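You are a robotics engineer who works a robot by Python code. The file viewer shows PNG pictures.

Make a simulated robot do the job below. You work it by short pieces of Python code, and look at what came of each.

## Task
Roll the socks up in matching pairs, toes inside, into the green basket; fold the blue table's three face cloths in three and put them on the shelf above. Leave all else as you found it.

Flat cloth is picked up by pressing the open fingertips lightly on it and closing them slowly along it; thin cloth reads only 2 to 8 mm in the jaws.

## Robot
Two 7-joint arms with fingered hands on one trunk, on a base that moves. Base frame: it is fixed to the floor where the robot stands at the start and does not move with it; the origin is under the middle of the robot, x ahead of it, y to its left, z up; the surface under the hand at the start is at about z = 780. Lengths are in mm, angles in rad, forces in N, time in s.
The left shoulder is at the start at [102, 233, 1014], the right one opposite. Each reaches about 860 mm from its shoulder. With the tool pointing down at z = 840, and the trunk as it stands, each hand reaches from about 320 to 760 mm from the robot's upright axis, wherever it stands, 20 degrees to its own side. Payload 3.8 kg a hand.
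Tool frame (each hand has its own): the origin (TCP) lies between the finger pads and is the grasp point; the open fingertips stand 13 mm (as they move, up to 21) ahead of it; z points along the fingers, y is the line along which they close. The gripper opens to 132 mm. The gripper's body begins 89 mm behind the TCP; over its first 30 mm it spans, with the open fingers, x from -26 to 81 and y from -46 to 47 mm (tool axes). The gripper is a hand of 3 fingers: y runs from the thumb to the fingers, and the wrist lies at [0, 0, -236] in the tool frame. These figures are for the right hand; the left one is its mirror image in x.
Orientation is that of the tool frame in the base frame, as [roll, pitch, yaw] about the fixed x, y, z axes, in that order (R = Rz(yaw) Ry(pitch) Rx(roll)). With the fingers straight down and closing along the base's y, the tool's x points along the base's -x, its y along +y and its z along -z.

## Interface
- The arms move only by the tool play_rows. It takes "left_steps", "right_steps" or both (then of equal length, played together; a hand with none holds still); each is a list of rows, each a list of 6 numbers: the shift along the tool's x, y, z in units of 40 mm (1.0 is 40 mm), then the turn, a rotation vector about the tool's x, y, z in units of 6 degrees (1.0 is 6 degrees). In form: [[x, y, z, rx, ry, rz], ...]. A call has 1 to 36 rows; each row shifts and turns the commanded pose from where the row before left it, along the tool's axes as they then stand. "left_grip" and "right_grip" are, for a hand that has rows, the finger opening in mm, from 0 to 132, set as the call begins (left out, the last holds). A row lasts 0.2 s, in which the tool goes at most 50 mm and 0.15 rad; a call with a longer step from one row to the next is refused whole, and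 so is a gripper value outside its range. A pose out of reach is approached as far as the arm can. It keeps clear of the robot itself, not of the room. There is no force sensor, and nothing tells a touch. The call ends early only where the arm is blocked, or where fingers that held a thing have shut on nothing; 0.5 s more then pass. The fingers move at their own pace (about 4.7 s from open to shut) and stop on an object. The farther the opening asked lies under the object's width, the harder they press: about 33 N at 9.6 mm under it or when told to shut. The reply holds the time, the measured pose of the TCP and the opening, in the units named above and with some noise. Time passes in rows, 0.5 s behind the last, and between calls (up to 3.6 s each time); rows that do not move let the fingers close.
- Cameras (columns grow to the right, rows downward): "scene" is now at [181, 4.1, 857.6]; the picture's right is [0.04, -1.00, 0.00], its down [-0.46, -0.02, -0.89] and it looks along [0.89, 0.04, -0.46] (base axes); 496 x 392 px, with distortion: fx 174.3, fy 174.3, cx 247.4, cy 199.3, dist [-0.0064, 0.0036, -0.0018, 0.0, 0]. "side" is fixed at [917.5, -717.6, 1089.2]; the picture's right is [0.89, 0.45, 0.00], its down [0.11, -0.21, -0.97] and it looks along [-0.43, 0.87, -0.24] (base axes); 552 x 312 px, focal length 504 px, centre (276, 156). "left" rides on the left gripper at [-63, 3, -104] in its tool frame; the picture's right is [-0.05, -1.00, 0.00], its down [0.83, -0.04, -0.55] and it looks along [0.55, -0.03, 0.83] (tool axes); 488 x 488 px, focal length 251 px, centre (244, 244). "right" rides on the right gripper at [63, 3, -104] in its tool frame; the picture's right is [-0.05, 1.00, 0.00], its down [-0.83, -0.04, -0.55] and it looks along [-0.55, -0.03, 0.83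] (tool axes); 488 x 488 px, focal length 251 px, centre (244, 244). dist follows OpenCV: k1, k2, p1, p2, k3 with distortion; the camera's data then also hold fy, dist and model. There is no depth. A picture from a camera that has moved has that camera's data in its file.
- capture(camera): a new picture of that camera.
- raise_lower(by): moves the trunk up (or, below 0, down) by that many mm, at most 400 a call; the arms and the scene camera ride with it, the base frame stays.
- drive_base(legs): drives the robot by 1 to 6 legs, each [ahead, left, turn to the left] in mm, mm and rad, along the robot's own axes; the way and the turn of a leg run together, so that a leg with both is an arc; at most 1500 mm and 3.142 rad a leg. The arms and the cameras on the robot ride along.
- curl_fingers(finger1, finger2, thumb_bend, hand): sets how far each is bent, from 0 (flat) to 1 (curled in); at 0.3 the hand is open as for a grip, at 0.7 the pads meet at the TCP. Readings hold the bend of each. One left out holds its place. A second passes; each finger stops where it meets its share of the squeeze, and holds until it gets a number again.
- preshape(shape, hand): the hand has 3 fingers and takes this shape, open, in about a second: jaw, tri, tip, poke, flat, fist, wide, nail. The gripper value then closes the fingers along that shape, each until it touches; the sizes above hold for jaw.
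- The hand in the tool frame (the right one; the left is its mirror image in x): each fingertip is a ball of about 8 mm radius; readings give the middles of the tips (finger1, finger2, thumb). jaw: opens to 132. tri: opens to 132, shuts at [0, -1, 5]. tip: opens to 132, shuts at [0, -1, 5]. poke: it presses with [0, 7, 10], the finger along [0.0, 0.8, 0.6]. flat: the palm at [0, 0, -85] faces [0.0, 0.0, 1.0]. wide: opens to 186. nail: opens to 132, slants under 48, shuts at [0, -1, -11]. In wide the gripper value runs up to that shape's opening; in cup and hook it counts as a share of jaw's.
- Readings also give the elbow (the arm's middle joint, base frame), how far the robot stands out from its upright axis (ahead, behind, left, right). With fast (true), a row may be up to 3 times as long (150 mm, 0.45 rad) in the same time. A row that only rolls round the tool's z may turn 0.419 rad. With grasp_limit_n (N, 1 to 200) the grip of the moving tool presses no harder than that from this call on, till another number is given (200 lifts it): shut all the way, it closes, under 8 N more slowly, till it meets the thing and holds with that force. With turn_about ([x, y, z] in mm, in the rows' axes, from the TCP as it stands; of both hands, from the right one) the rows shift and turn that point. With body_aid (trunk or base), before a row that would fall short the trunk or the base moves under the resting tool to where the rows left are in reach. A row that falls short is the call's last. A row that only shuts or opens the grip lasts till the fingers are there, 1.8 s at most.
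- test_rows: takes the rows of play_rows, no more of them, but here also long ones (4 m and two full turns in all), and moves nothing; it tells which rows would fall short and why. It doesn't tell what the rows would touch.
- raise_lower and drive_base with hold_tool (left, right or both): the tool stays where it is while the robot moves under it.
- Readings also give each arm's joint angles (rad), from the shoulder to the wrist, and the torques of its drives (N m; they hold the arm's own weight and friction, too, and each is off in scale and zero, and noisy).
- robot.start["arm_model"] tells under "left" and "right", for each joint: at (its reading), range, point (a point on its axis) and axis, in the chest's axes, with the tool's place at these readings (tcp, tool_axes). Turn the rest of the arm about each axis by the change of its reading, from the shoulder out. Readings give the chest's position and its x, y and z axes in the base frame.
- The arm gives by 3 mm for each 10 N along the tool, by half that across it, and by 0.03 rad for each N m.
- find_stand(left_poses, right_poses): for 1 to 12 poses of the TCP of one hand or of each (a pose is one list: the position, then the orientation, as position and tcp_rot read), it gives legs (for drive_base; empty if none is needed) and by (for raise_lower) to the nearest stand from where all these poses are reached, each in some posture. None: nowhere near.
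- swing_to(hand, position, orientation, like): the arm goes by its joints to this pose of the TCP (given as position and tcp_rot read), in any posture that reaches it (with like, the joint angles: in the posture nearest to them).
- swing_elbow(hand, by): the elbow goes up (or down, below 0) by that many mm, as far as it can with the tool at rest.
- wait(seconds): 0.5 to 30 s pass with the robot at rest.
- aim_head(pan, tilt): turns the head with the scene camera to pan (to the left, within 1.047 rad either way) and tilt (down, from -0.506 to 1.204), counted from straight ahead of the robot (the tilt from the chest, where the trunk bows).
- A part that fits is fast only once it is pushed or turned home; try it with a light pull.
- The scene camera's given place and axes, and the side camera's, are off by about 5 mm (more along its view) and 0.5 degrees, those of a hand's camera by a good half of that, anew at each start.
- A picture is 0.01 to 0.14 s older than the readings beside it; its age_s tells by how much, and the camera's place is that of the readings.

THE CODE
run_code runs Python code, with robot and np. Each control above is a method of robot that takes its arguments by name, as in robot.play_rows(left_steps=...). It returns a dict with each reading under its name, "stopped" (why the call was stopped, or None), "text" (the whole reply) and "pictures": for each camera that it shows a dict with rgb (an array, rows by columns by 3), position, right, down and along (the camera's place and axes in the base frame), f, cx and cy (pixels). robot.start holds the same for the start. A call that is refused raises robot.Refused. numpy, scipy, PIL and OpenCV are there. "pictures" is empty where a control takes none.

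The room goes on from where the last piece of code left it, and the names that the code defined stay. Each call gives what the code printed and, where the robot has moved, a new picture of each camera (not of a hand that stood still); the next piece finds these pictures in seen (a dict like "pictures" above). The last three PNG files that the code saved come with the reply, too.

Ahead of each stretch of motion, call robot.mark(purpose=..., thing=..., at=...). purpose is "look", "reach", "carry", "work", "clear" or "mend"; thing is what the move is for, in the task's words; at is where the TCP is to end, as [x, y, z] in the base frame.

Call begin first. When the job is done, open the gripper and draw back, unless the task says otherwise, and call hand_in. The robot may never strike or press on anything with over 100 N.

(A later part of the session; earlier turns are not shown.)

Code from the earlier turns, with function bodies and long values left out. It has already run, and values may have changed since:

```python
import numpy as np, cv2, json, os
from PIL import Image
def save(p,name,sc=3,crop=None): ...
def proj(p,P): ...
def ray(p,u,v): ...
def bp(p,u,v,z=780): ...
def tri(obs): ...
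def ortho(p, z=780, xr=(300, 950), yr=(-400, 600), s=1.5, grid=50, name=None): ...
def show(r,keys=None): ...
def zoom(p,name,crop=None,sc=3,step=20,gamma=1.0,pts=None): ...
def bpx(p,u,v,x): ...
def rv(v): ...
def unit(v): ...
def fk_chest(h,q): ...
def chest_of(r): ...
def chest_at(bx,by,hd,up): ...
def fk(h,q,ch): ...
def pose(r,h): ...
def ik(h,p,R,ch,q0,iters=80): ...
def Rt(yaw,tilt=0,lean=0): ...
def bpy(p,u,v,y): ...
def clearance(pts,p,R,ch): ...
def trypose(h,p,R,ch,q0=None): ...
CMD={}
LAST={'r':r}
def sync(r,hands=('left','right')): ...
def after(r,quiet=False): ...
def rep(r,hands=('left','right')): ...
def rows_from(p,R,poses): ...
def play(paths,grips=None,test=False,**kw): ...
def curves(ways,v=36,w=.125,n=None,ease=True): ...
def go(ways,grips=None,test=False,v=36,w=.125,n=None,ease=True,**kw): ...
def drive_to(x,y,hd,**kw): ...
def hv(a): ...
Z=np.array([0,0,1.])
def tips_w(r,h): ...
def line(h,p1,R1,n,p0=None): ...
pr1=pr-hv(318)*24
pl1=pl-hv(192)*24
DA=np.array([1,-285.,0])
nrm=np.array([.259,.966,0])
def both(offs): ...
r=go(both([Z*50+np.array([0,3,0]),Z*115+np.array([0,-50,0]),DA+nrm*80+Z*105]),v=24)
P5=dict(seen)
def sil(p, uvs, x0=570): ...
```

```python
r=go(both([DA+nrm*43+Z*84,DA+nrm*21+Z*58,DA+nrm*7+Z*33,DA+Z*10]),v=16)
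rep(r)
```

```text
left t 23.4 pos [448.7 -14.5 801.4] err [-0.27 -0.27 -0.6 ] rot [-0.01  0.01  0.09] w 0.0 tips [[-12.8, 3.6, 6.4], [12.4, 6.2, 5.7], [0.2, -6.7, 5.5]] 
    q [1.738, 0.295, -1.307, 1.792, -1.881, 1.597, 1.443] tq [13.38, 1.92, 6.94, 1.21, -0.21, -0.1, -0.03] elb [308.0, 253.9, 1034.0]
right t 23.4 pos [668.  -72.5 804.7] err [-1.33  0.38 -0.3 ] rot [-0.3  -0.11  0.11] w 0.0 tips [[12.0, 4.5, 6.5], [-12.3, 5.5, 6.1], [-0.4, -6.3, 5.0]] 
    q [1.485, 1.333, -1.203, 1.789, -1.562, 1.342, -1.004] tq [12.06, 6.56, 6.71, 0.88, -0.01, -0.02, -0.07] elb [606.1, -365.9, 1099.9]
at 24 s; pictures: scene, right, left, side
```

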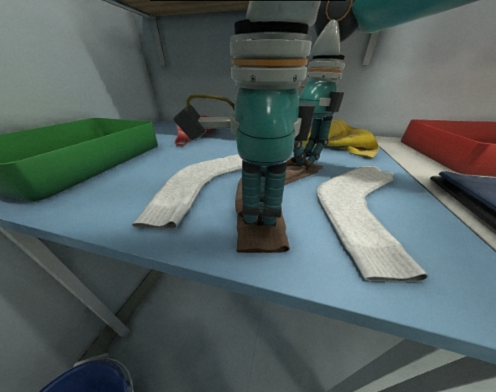

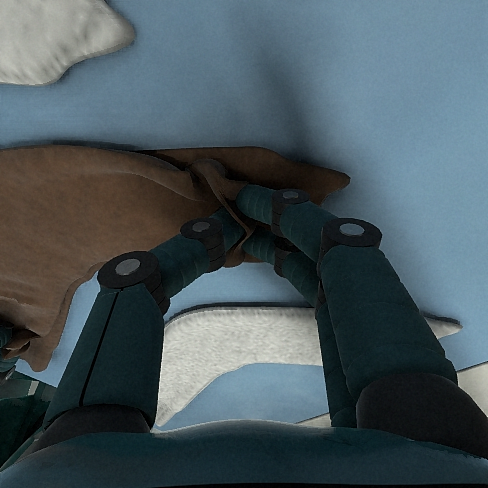

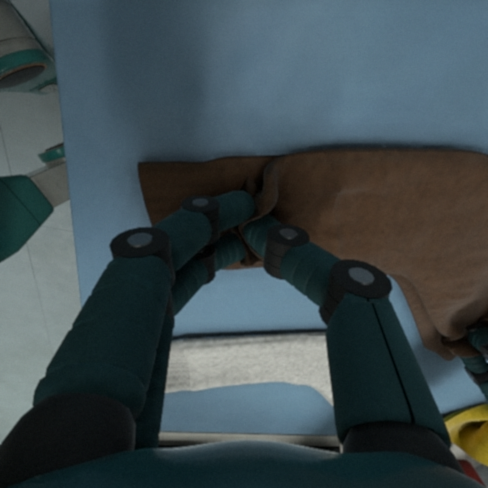

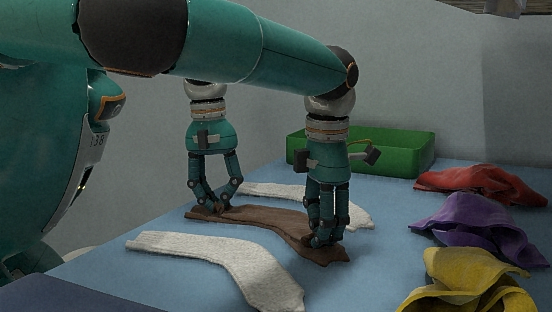

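```python
robot.mark(purpose="clear",thing="the brown socks",at=[686,-40,860])
A={}
for h,yaw in(('right',318),('left',192)):
    p,R=CMD[h];A[h]=line(h,p+hv(yaw)*24,R,9)
toeB=np.array([701,27,0.]);cuffB=np.array([402,124,0.])
prB=toeB-hv(318)*24+Z*795;plB=cuffB-hv(192)*23+Z*793
keep=dict(CMD)
for h in A: CMD[h]=A[h][-1]
B=curves({'right':[(CMD['right'][0]+Z*40,Rt(318,4)),(prB+Z*55,Rt(318,4))],'left':[(CMD['left'][0]+Z*40,Rt(192,4)),(plB+Z*55,Rt(192,4))]},v=26)
CMD.update(keep)
r=play({h:A[h]+B[h] for h in A},{'left':56,'right':56})
rep(r)
```

```text
left t 27.6 pos [423.4 128.8 848.4] err [-1.1   0.02  0.4 ] rot [-0.13  0.18  0.08] w 56.3 tips [[-12.4, 36.5, 5.2], [12.1, 35.5, 5.1], [-0.8, -36.2, 3.6]] 
    q [1.703, 0.73, -1.183, 2.014, -1.752, 1.616, 1.23] tq [13.43, 2.84, 6.45, 0.26, -0.24, -0.08, -0.04] elb [228.0, 365.1, 1067.1]
right t 27.6 pos [682.4  43.4 849.7] err [-0.76  0.34 -0.3 ] rot [-0.18 -0.17 -0.  ] w 56.1 tips [[11.2, 35.9, 6.0], [-11.7, 35.4, 4.6], [1.0, -37.5, 4.4]] 
    q [1.698, 1.025, -1.213, 1.456, -1.538, 1.494, -0.997] tq [15.21, 5.98, 6.84, 1.06, -0.07, -0.11, 0.01] elb [620.0, -256.0, 1099.1]
at 28 s; pictures: scene, right, left, side
```

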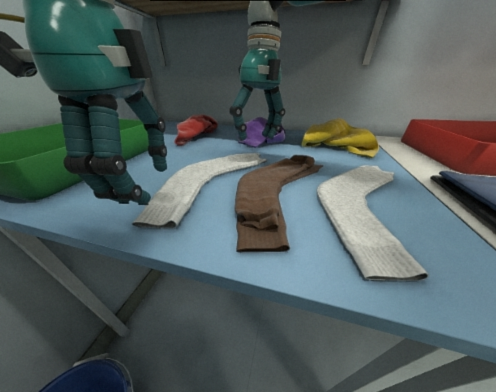

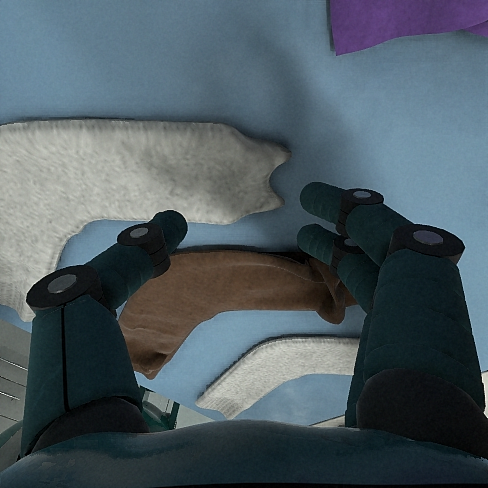

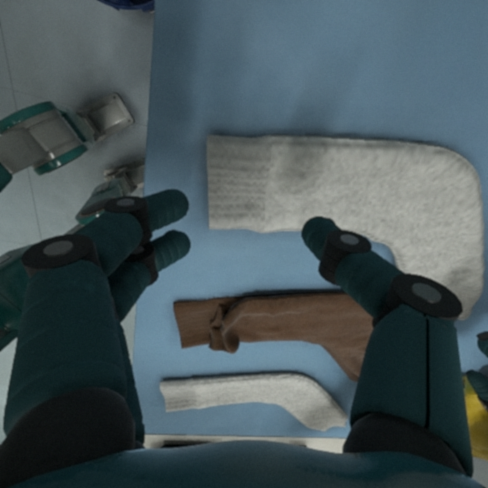

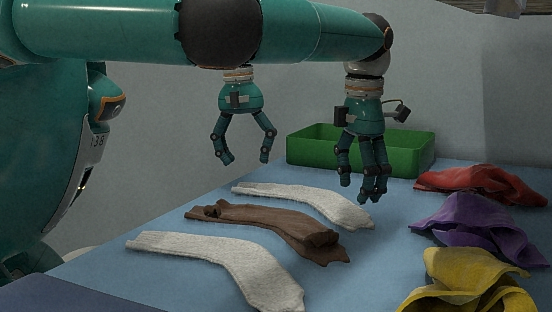

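```python
P6=dict(seen)
zoom(P6['side'],'a.png',crop=(170,180,370,280),sc=7,gamma=.55)
a=zoom(P6['left'],None,crop=(160,270,300,380),sc=6,gamma=.55)
b=zoom(P6['right'],None,crop=(240,230,380,340),sc=6,gamma=.55)
Image.fromarray(np.hstack([a,b])).save('b.png')
zoom(P6['scene'],'c.png',crop=(210,140,350,260),sc=7,gamma=.6);
```

```text
at 28 s; pictures: a.png, b.png, c.png
```

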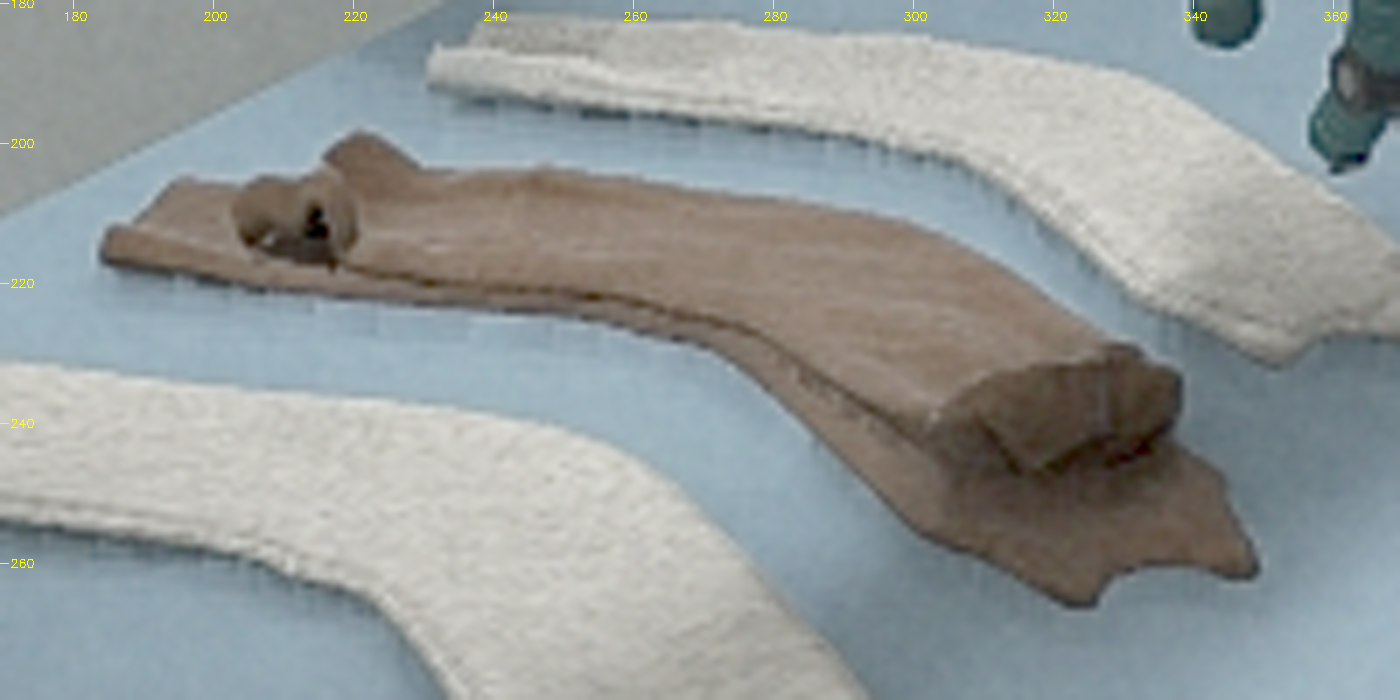

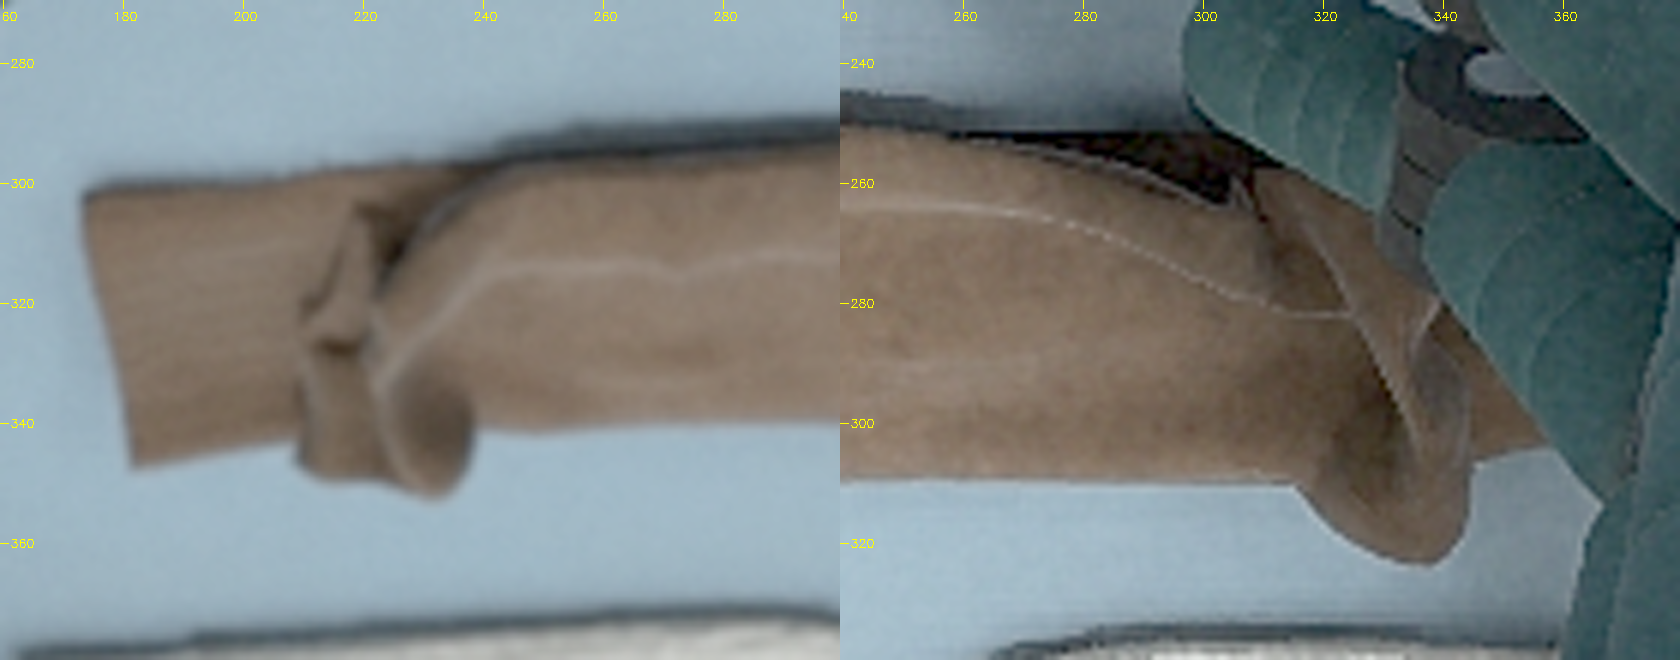

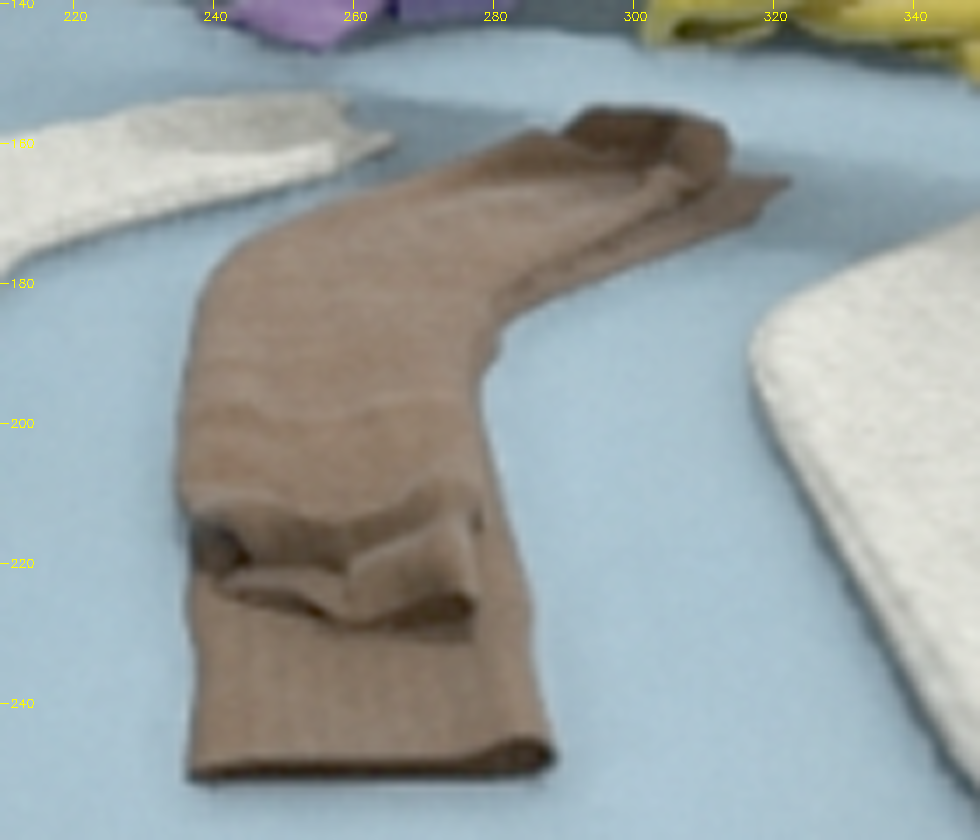

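```python
a=ortho(P6['right'],z=783,xr=(560,760),yr=(-300,140),s=3,grid=20)
b=ortho(P6['left'],z=785,xr=(360,560),yr=(-230,210),s=3,grid=20)
Image.fromarray(np.vstack([a,b])).save('a.png')
ortho(P6['scene'],z=785,xr=(340,760),yr=(-300,220),s=2.5,grid=20,name='b.png');
```

```text
at 28 s; pictures: a.png, b.png
```

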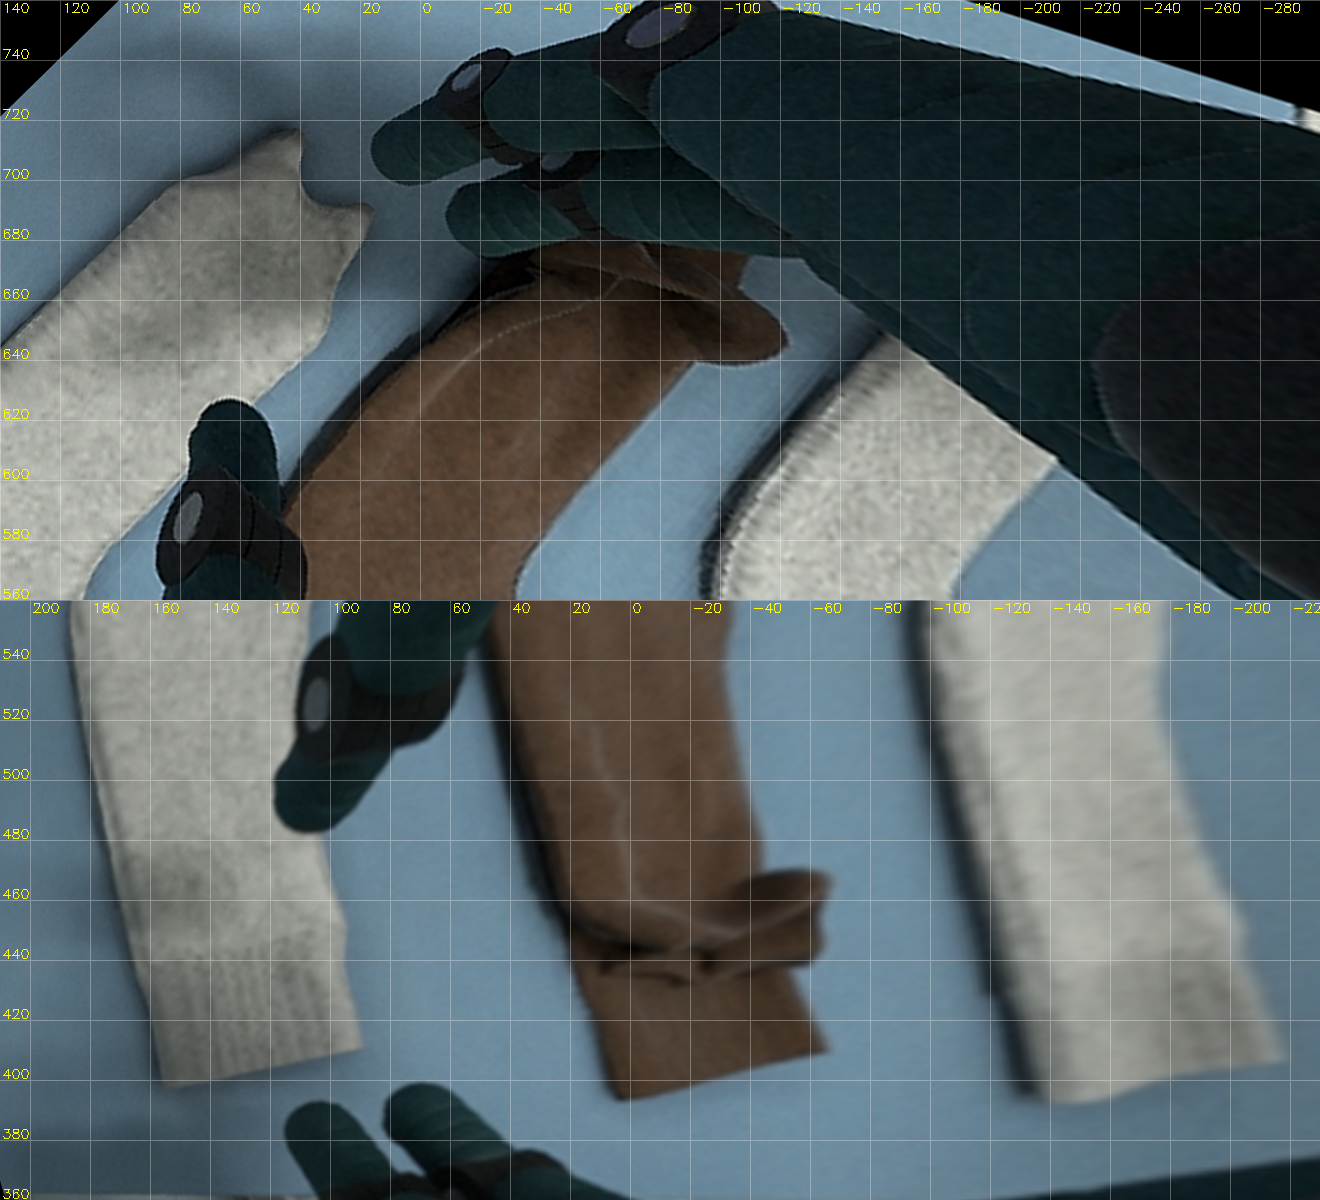

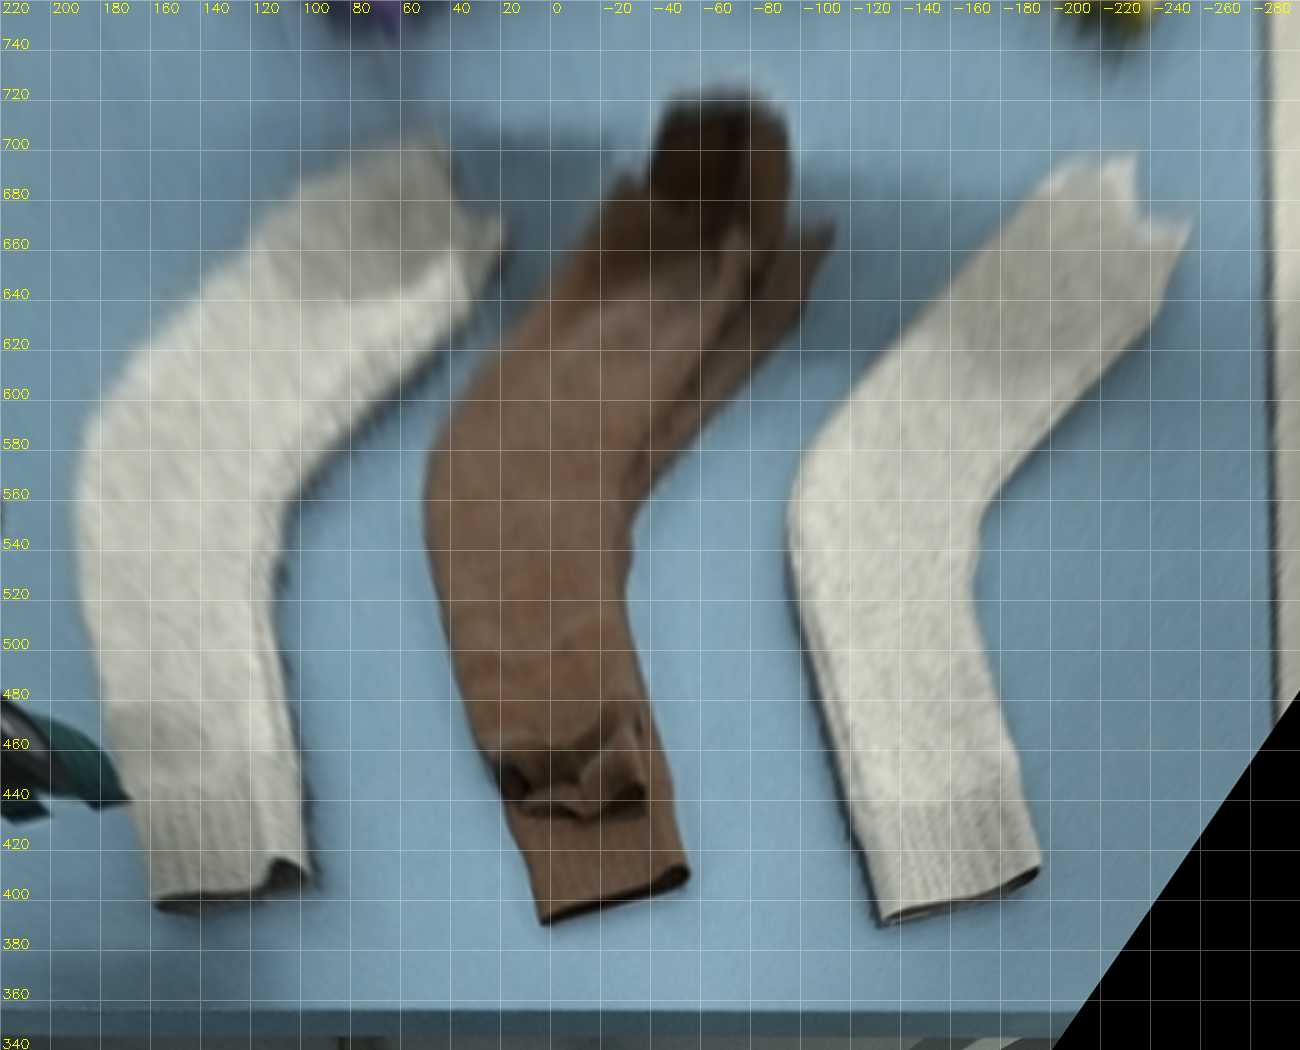

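```python
toeB=np.array([703.5,28.5,0.]);cuffB=np.array([404,123,0.])
prB=toeB-hv(317)*46+Z*795;plB=cuffB-hv(192)*39+Z*793.5
robot.mark(purpose="reach",thing="the left white sock, by toe and cuff",at=[float(v) for v in prB])
r=go({'right':[(prB+Z*22,Rt(317)),(prB,Rt(317))],'left':[(plB+Z*22,Rt(192)),(plB,Rt(192))]},{'left':44,'right':44},v=13)
rep(r)
```

```text
left t 29.4 pos [440.8 131.1 794.4] err [-1.35 -0.01  0.9 ] rot [ 0.02 -0.11  0.09] w 43.2 tips [[-12.1, 29.4, 5.4], [11.7, 30.0, 4.8], [0.8, -31.1, 4.1]] 
    q [1.646, 0.653, -1.251, 1.841, -1.794, 1.567, 1.126] tq [13.43, 2.45, 6.43, 0.85, -0.11, -0.15, -0.03] elb [238.0, 349.9, 1039.1]
right t 29.4 pos [668.8  60.2 796.7] err [-1.06  0.33  1.7 ] rot [0.03 0.06 0.02] w 43.9 tips [[12.4, 30.6, 5.2], [-11.4, 30.4, 5.3], [0.3, -29.8, 4.5]] 
    q [1.66, 0.925, -1.274, 1.438, -1.651, 1.436, -0.902] tq [13.24, 3.86, 5.08, 0.92, -0.14, -0.15, -0.08] elb [616.0, -231.0, 1074.9]
at 29 s; pictures: scene, right, left, side
```

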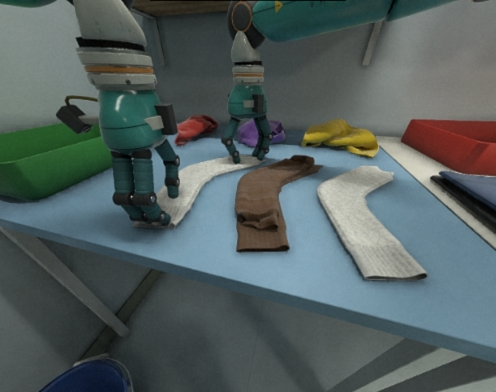

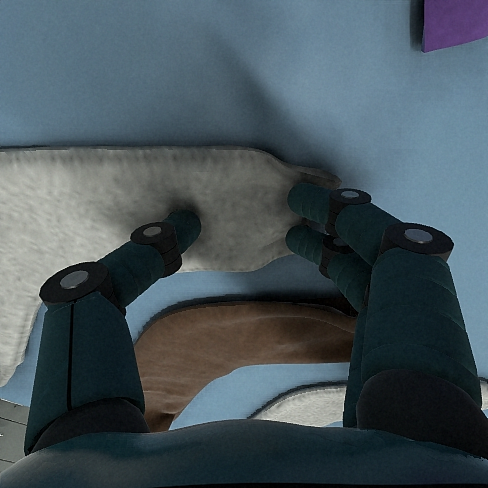

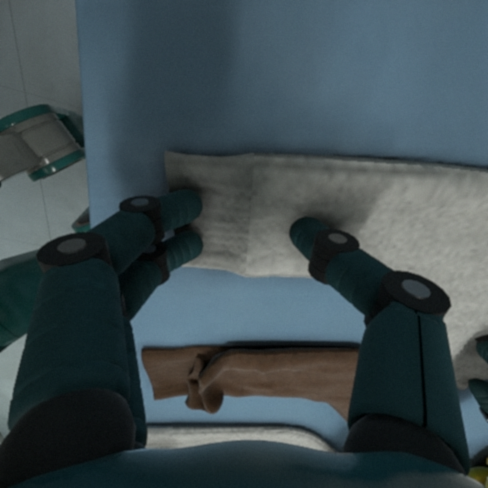

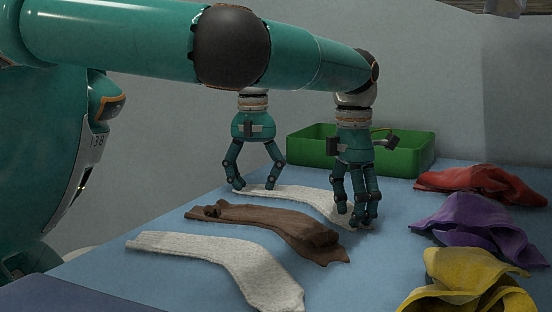

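```python
prB1=prB-hv(317)*21;plB1=plB-hv(192)*21
A={'right':line('right',prB1,Rt(317),8),'left':line('left',plB1,Rt(192),8)}
for h in A: A[h]+= [A[h][-1]]
r=play(A,{'left':0,'right':0},grasp_limit_n=12)
rep(r)
```

```text
left t 31.6 pos [460.7 135.  795.3] err [-1.99 -0.47  1.8 ] rot [ 0.02 -0.11  0.09] w 0.0 tips [[-11.4, 7.4, 7.6], [11.8, 7.8, 7.3], [0.3, -8.5, 6.6]] 
    q [1.663, 0.621, -1.248, 1.752, -1.787, 1.562, 1.072] tq [13.73, 3.23, 6.05, 0.85, -0.21, -0.15, 0.02] elb [246.0, 342.1, 1040.1]
right t 31.6 pos [654.1  74.9 798.3] err [-0.4   0.71  3.3 ] rot [ 0.03  0.06 -0.1 ] w 0.0 tips [[12.0, 6.3, 5.6], [-11.7, 6.4, 7.4], [0.4, -8.5, 4.7]] 
    q [1.672, 0.888, -1.276, 1.447, -1.658, 1.445, -0.859] tq [13.31, 4.08, 4.73, 0.67, -0.08, -0.09, -0.03] elb [614.0, -219.1, 1073.9]
at 32 s; pictures: scene, right, left, side
```

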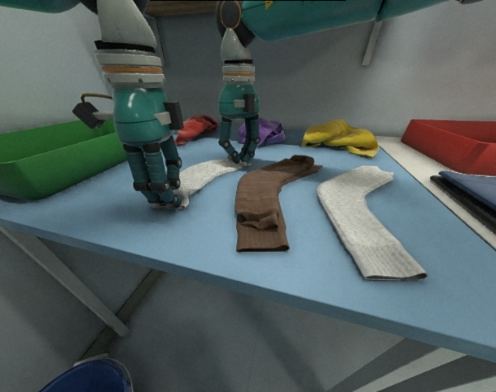

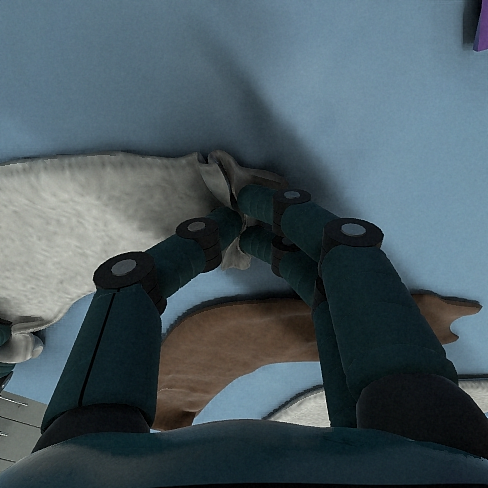

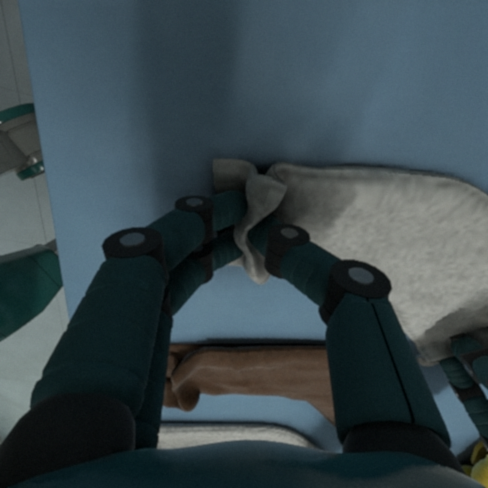

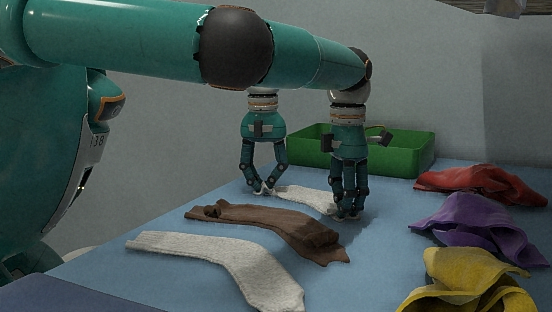

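```python
Dr=np.array([-1,-284.,0]);Dl=np.array([-3,-293.,0])
def bothB(lst):
    return {'right':[(prB1+f*Dr+o,Rt(317)) for f,o in lst],'left':[(plB1+f*Dl+o,Rt(192)) for f,o in lst]}
W=bothB([(0,Z*55+np.array([0,3,0])),(.15,Z*122),(1,nrm*85+Z*120),(1,nrm*38+Z*78),(1,nrm*18+Z*53),(1,nrm*6+Z*30),(1,Z*4)])
C=curves(W,v=22);print(len(C['left']))
t=play(dict(C),test=True)
if 'every row is in reach' in t['text']:
    robot.mark(purpose="carry",thing="the left white sock onto its mate",at=[float(v) for v in W['right'][-1][0]])
    r=play(C);rep(r)
```

```text
23
every row is in reach
left fingertips at the last pose, as now bent (base frame): [[450.0, -147.0, 791.0], [455.0, -170.0, 791.0], [465.0, -156.0, 792.0]]
right fingertips at the last pose, as now bent (base frame): [[664.0, -204.0, 793.0], [648.0, -222.0, 793.0], [646.0, -204.0, 794.0]]
left t 40.2 pos [ 458.1 -157.7  797.7] err [-1.59 -0.17  0.2 ] rot [0.09 0.06 0.09] w 0.0 tips [[-12.2, 6.1, 5.9], [12.2, 5.7, 6.2], [0.2, -7.1, 5.5]] 
    q [1.901, -0.113, -1.363, 1.384, -1.758, 1.522, 1.489] tq [11.21, 1.8, 6.23, 0.75, -0.13, -0.08, 0.0] elb [345.0, 118.9, 1054.0]
right t 40.2 pos [ 652.3 -209.5  800.3] err [-1.2   0.31  1.3 ] rot [-0.09  0.06  0.02] w 0.0 tips [[12.0, 5.1, 5.9], [-11.1, 4.1, 6.0], [0.1, -8.3, 4.7]] 
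    q [1.311, 1.723, -1.222, 2.063, -1.578, 1.171, -1.082] tq [6.46, 8.13, 5.01, 1.07, -0.08, -0.08, 0.04] elb [552.0, -467.2, 1152.1]
at 40 s; pictures: scene, right, left, side
```

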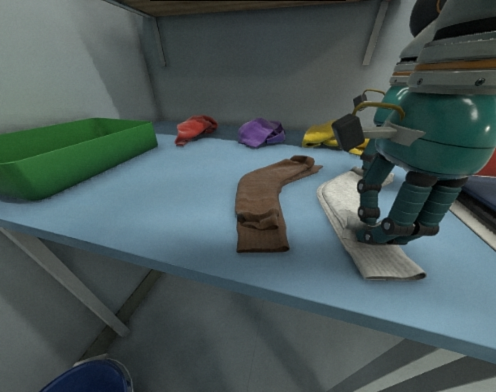

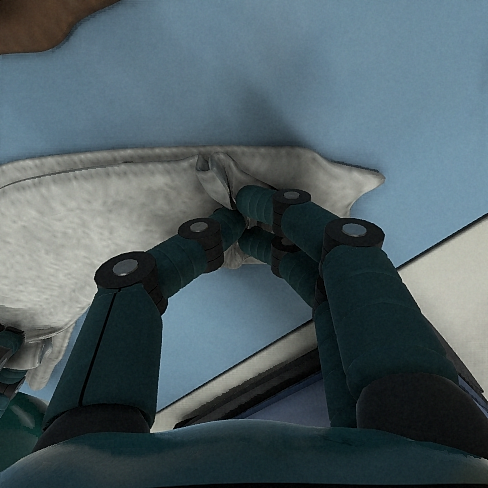

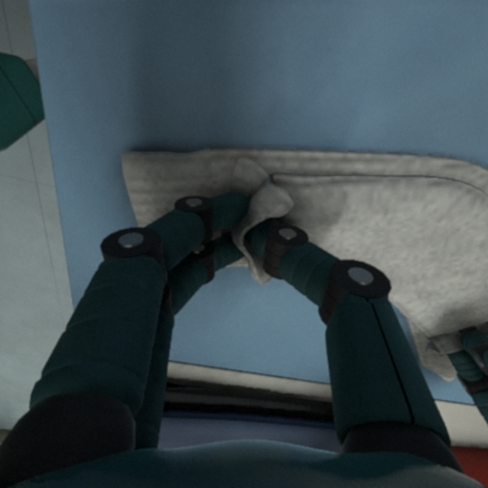

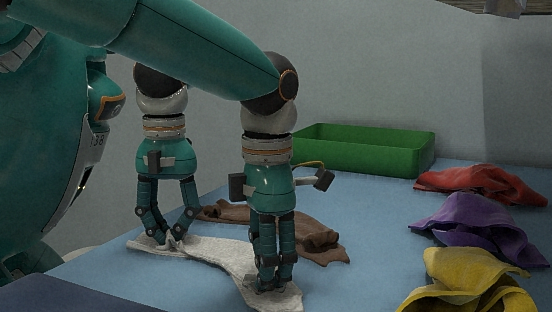

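```python
robot.mark(purpose="clear",thing="the white socks",at=[670,-225,850])
A={}
for h,yaw,dz in(('right',317,0),('left',192,-1.5)):
    p,R=CMD[h];A[h]=line(h,p+hv(yaw)*22+Z*dz,R,8,p0=p+Z*dz)
    e=A[h][-1][0];A[h]+=[(e,R),(e+Z*6,R),(e+Z*22,R),(e+Z*42,R),(e+Z*54,R)]
r=play(A,{'left':45,'right':45});rep(r)
```

```text
left t 43.3 pos [ 437.4 -162.3  850.1] err [-0.77 -0.2   0.1 ] rot [ 0.09  0.06 -0.02] w 44.4 tips [[-11.1, 29.8, 6.2], [11.8, 29.9, 5.0], [-0.4, -31.1, 3.9]] 
    q [1.972, -0.082, -1.278, 1.499, -1.693, 1.604, 1.581] tq [11.74, 2.26, 6.97, 0.96, -0.05, -0.03, 0.06] elb [349.0, 124.1, 1079.1]
right t 43.3 pos [ 668.8 -225.   853.2] err [-0.79 -0.19  0.2 ] rot [0.03 0.06 0.02] w 44.4 tips [[12.0, 31.2, 4.8], [-12.2, 29.7, 4.9], [0.4, -30.6, 4.4]] 
    q [1.356, 1.813, -1.148, 2.035, -1.449, 1.265, -1.196] tq [7.39, 7.81, 6.13, 0.7, -0.12, 0.01, 0.03] elb [536.0, -480.1, 1174.8]
at 43 s; pictures: scene, right, left, side
```

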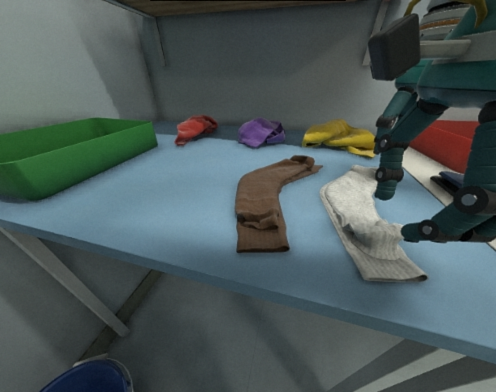

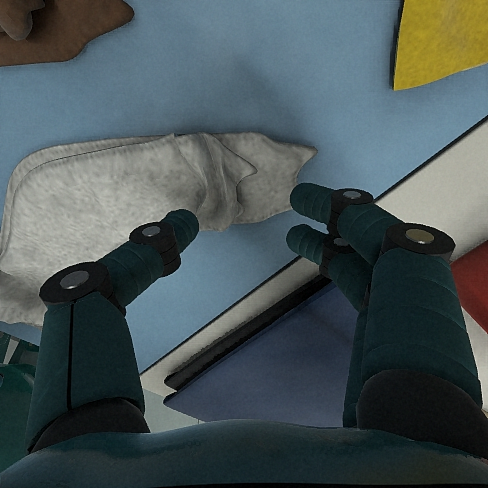

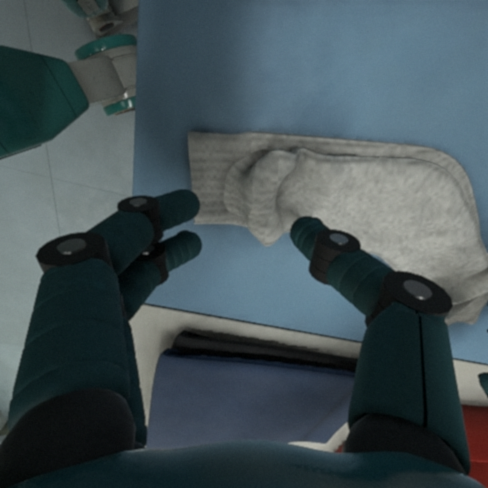

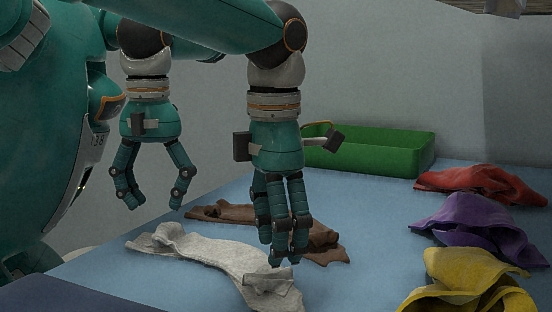

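```python
P7=dict(seen)
a=ortho(P7['right'],z=787,xr=(540,740),yr=(-320,-80),s=4,grid=20)
b=ortho(P7['left'],z=787,xr=(370,570),yr=(-270,-70),s=4,grid=20)
Image.fromarray(np.hstack([a,b])).save('a.png')
zoom(P7['side'],'b.png',crop=(110,200,330,312),sc=7,gamma=1.0)
zoom(P7['right'],'c.png',crop=(140,110,330,250),sc=6,gamma=.8);
```

```text
at 43 s; pictures: a.png, b.png, c.png
```

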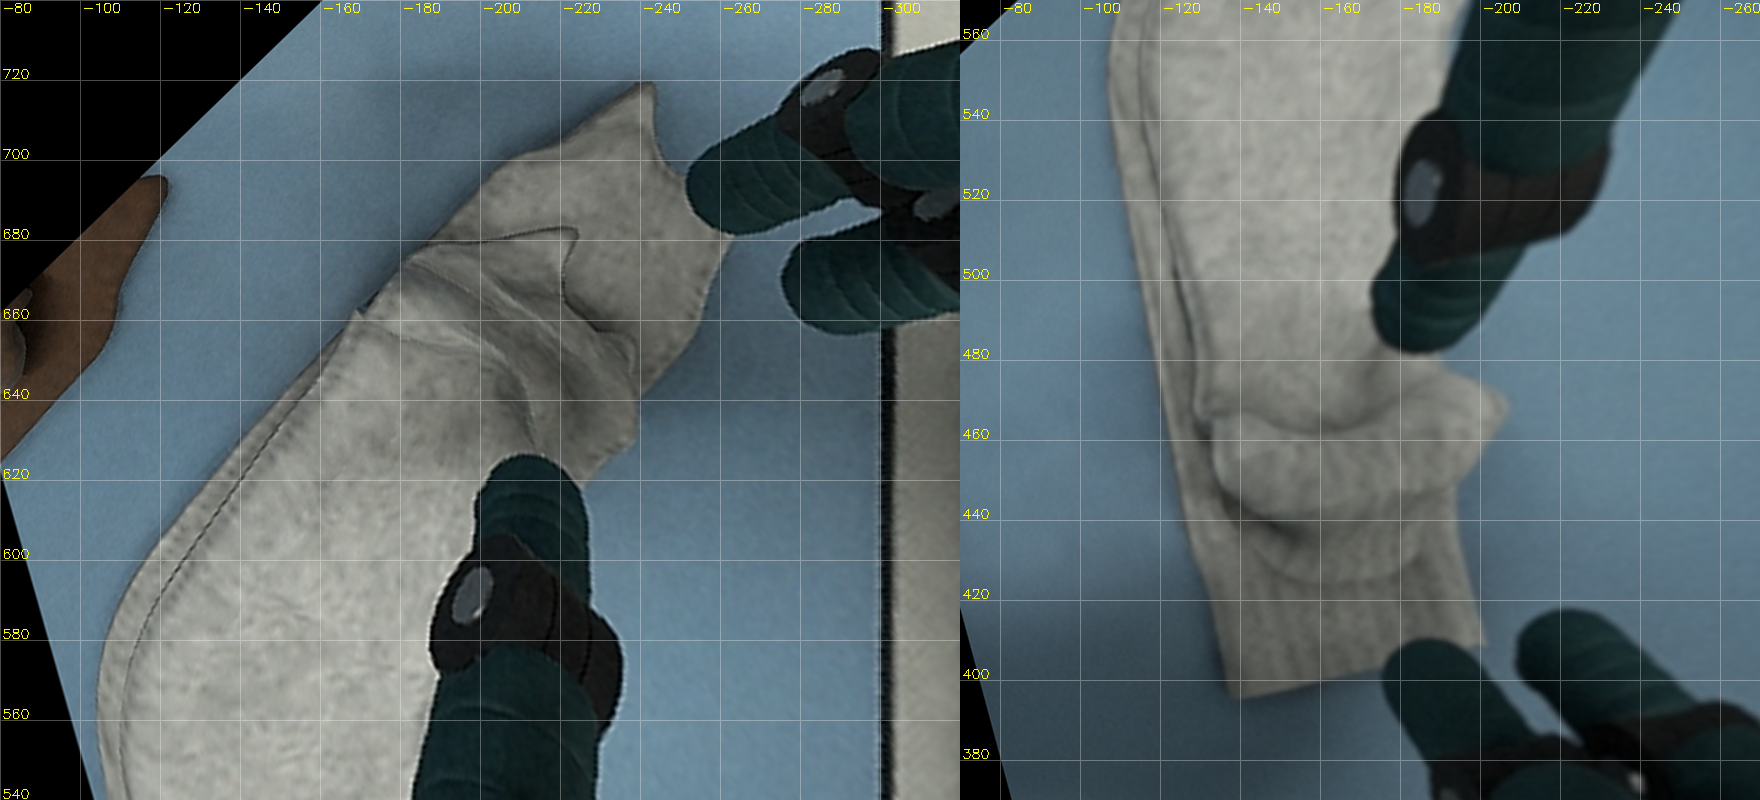

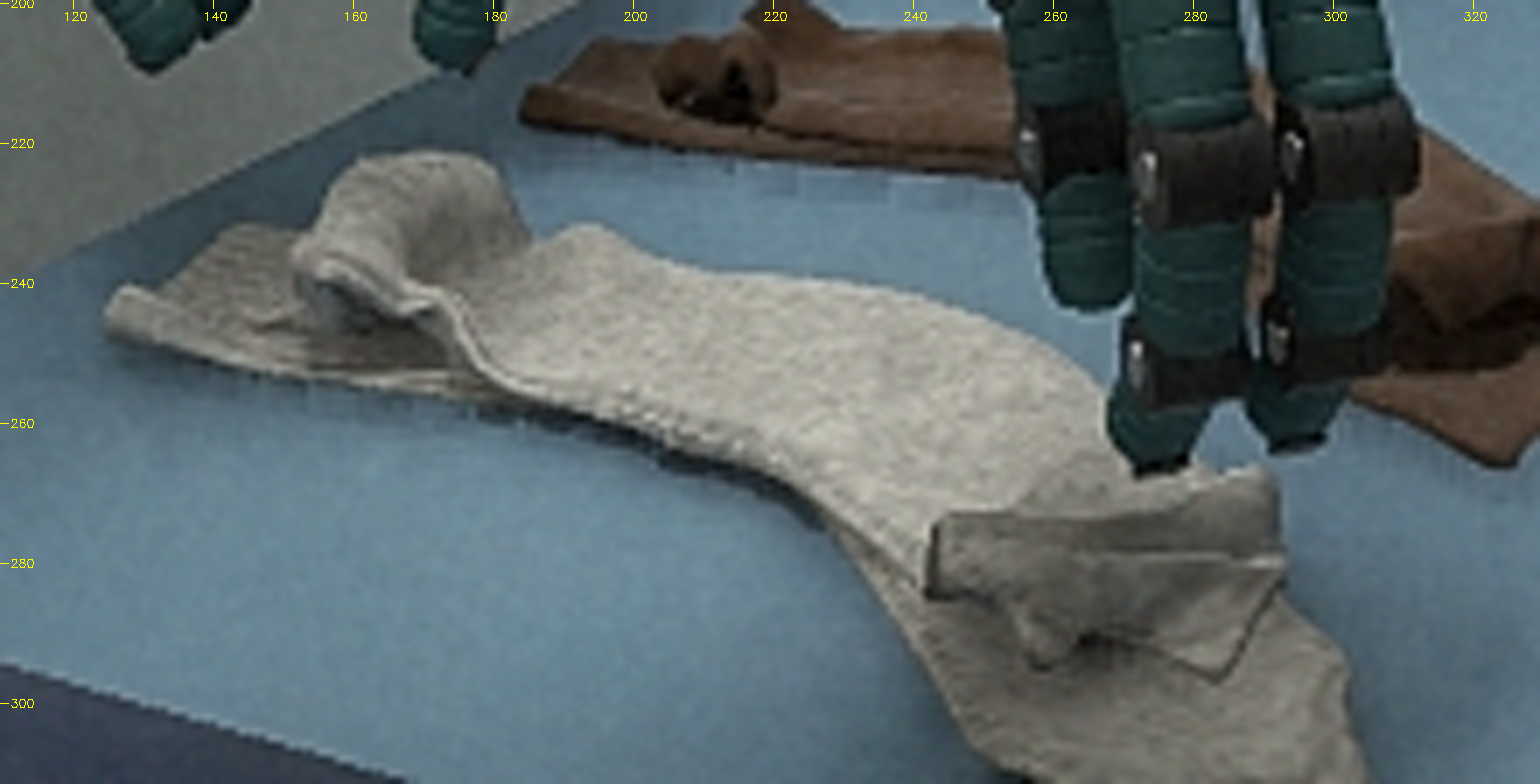

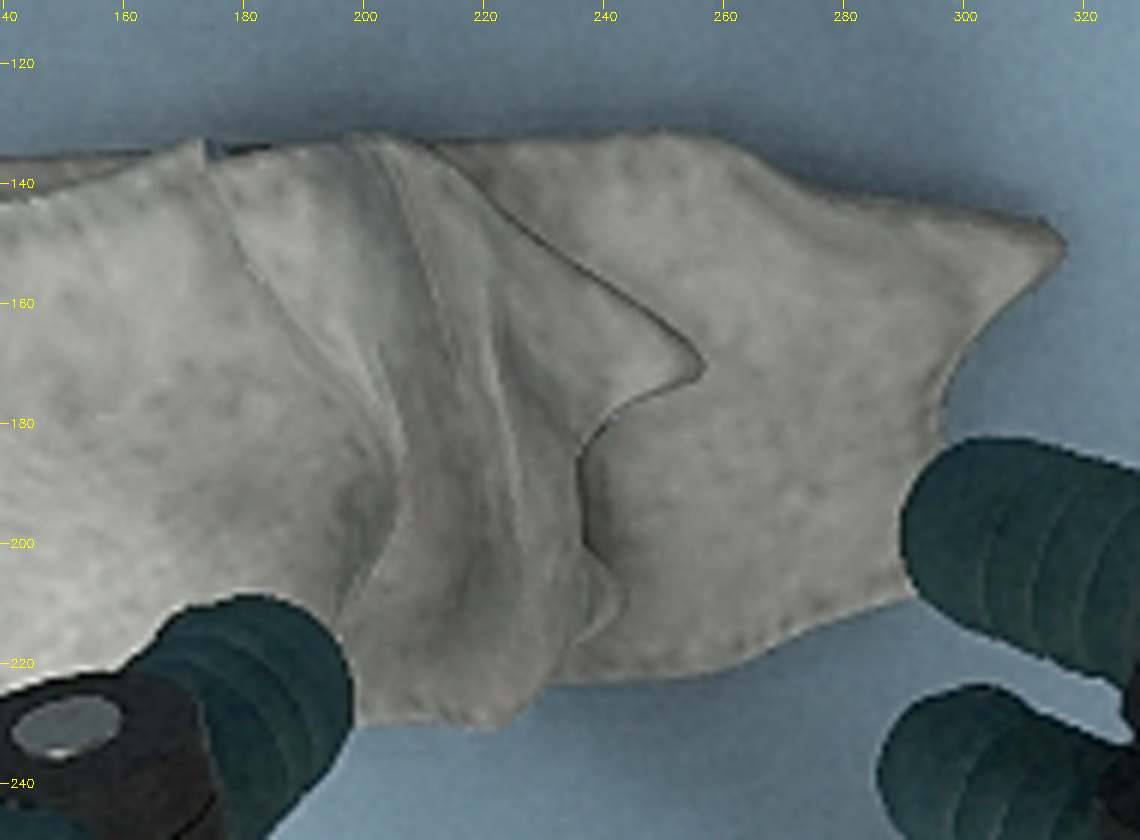

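```python
r=LAST['r'];ch=chest_of(r)
for (x,y) in[(450,220),(500,200),(560,170),(600,100),(520,100),(560,20),(620,0)]:
    for d in(345,320,293):
        out=[]
        for tl in(35,0,-45,-70):
            q,e,c=trypose('right',(x,y,805),Rt(d-180,tl),ch);out.append('%3.0f/%3.0f q5 %4.1f q6 %4.1f q7 %4.1f'%(e,c,q[4],q[5],q[6]))
        print((x,y),d,' | '.join(out))
for p,yaw,tl in[((600,-120,1080),150,0),((600,50,1090),130,0),((600,50,1090),130,20),((600,50,1090),130,-20)]:
    print(p,trypose('right',p,Rt(yaw,tl),ch))
```

```text
(450, 220) 345 233/128 q5 -1.6 q6  1.5 q7 -3.0 | 316/191 q5 -1.6 q6  1.4 q7 -3.0 |   0/207 q5 -1.0 q6  1.3 q7  1.6 |   0/170 q5 -0.6 q6  1.6 q7  1.2
(450, 220) 320 201/107 q5 -1.6 q6  1.7 q7 -3.0 | 185/191 q5 -1.6 q6  1.4 q7 -3.0 | 322/202 q5 -1.6 q6  1.2 q7 -3.0 | 437/141 q5 -1.6 q6  1.4 q7 -3.0
(450, 220) 293  13/ 43 q5 -1.6 q6  1.9 q7  2.6 |  44/191 q5 -1.6 q6  1.4 q7 -3.0 |   0/190 q5 -2.2 q6  0.1 q7 -2.4 |   0/201 q5 -2.5 q6 -0.1 q7 -2.6
(500, 200) 345 240/150 q5 -1.6 q6  1.4 q7 -3.0 | 346/212 q5 -1.6 q6  1.4 q7 -3.0 |   0/215 q5 -1.0 q6  1.4 q7  1.5 |   9/148 q5 -0.6 q6  1.8 q7  1.1
(500, 200) 320 206/138 q5 -1.6 q6  1.7 q7 -3.0 | 215/212 q5 -1.6 q6  1.4 q7 -3.0 | 361/206 q5 -1.6 q6  1.4 q7 -3.0 | 463/151 q5 -1.6 q6  1.5 q7 -3.0
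(500, 200) 293   3/ 67 q5 -1.7 q6  1.9 q7  2.6 |  74/212 q5 -1.6 q6  1.4 q7 -3.0 | 122/228 q5 -1.6 q6  0.5 q7 -3.0 |   0/239 q5 -2.4 q6 -0.3 q7 -2.6
(560, 170) 345 251/175 q5 -1.6 q6  1.3 q7 -3.0 | 386/235 q5 -1.6 q6  1.4 q7 -3.0 |   0/220 q5 -0.9 q6  1.5 q7  1.3 |  36/189 q5 -0.7 q6  1.8 q7  1.1
(560, 170) 320 217/173 q5 -1.6 q6  1.6 q7 -3.0 | 255/235 q5 -1.6 q6  1.4 q7 -3.0 | 407/212 q5 -1.6 q6  1.5 q7 -3.0 |   0/238 q5 -0.6 q6  1.2 q7  1.4
(560, 170) 293   0/126 q5 -1.6 q6  1.8 q7  2.6 | 114/235 q5 -1.6 q6  1.4 q7 -3.0 | 213/250 q5 -1.6 q6  0.9 q7 -3.0 |   0/273 q5 -2.4 q6 -0.5 q7 -2.5
(600, 100) 345 224/181 q5 -1.6 q6  1.1 q7 -3.0 | 399/259 q5 -1.6 q6  1.4 q7 -3.0 |   0/251 q5 -0.8 q6  1.5 q7  1.2 |  32/211 q5 -0.6 q6  1.9 q7  1.0
(600, 100) 320 191/207 q5 -1.6 q6  1.5 q7 -3.0 | 269/259 q5 -1.6 q6  1.4 q7 -3.0 | 433/226 q5 -1.6 q6  1.6 q7 -3.0 |   0/259 q5 -0.5 q6  1.3 q7  1.3
(600, 100) 293 142/200 q5 -1.5 q6  1.8 q7 -3.0 | 127/259 q5 -1.6 q6  1.4 q7 -3.0 | 266/259 q5 -1.6 q6  1.1 q7 -3.0 | 398/180 q5 -1.6 q6  1.3 q7 -3.0
(520, 100) 345 168/121 q5 -1.6 q6  1.2 q7 -3.0 | 319/209 q5 -1.6 q6  1.3 q7 -3.0 | 491/205 q5 -1.5 q6  1.8 q7 -3.0 |   0/236 q5 -0.5 q6  1.6 q7  1.2
(520, 100) 320 128/168 q5 -1.6 q6  1.6 q7 -3.0 | 188/209 q5 -1.6 q6  1.3 q7 -3.0 | 365/226 q5 -1.6 q6  1.5 q7 -3.0 | 453/160 q5 -1.6 q6  1.7 q7 -3.0
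(520, 100) 293  67/189 q5 -1.5 q6  1.8 q7 -3.0 |  47/210 q5 -1.6 q6  1.3 q7 -3.0 | 169/216 q5 -1.6 q6  0.6 q7 -3.0 |   0/230 q5 -2.5 q6 -0.4 q7 -2.6
(560, 20) 345 123/108 q5 -1.6 q6  0.8 q7 -3.0 | 346/216 q5 -1.6 q6  1.2 q7 -3.0 |   0/284 q5 -0.9 q6  1.4 q7  1.4 |   0/263 q5 -0.5 q6  1.7 q7  1.0
(560, 20) 320 111/158 q5 -1.6 q6  1.5 q7 -3.0 | 215/216 q5 -1.6 q6  1.2 q7 -3.0 | 403/231 q5 -1.6 q6  1.7 q7 -3.0 | 471/173 q5 -1.5 q6  1.9 q7 -3.0
(560, 20) 293  53/211 q5 -1.5 q6  1.7 q7 -3.0 |  74/216 q5 -1.6 q6  1.2 q7 -3.0 | 256/238 q5 -1.6 q6  1.0 q7 -3.0 | 390/170 q5 -1.6 q6  1.4 q7 -3.0
(620, 0) 345   0/155 q5 -2.1 q6  1.7 q7  2.5 | 410/269 q5 -1.6 q6  1.3 q7 -3.0 |   0/287 q5 -0.8 q6  1.5 q7  1.2 |  25/231 q5 -0.4 q6  2.0 q7  0.8
(620, 0) 320 151/200 q5 -1.6 q6  1.3 q7 -3.0 | 279/269 q5 -1.6 q6  1.3 q7 -3.0 | 453/237 q5 -1.5 q6  1.8 q7 -3.0 |   0/286 q5 -0.4 q6  1.4 q7  1.2
(620, 0) 293 100/241 q5 -1.6 q6  1.7 q7 -3.0 | 138/269 q5 -1.6 q6  1.3 q7 -3.0 | 313/259 q5 -1.6 q6  1.3 q7 -3.0 | 419/177 q5 -1.6 q6  1.6 q7 -3.0
(600, -120, 1080) (array([ 2.28,  1.6 , -1.37,  1.97, -1.09,  1.78,  2.06]), np.float64(3.3521101005154364e-13), np.float64(274.0444025072094))
(600, 50, 1090) (array([ 2.46,  1.08, -1.62,  1.54, -1.05,  1.65,  2.43]), np.float64(3.881946626056831e-13), np.float64(303.56837250637386))
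(600, 50, 1090) (array([ 2.61,  0.87, -1.85,  1.49, -1.11,  1.75,  2.47]), np.float64(3.5834784971451965e-13), np.float64(291.40568425626793))
(600, 50, 1090) (array([ 2.24,  1.24, -1.4 ,  1.57, -0.94,  1.52,  2.35]), np.float64(3.2862659441742493e-13), np.float64(313.19015822152596))
at 43 s; pictures: none, as the robot has not moved
```

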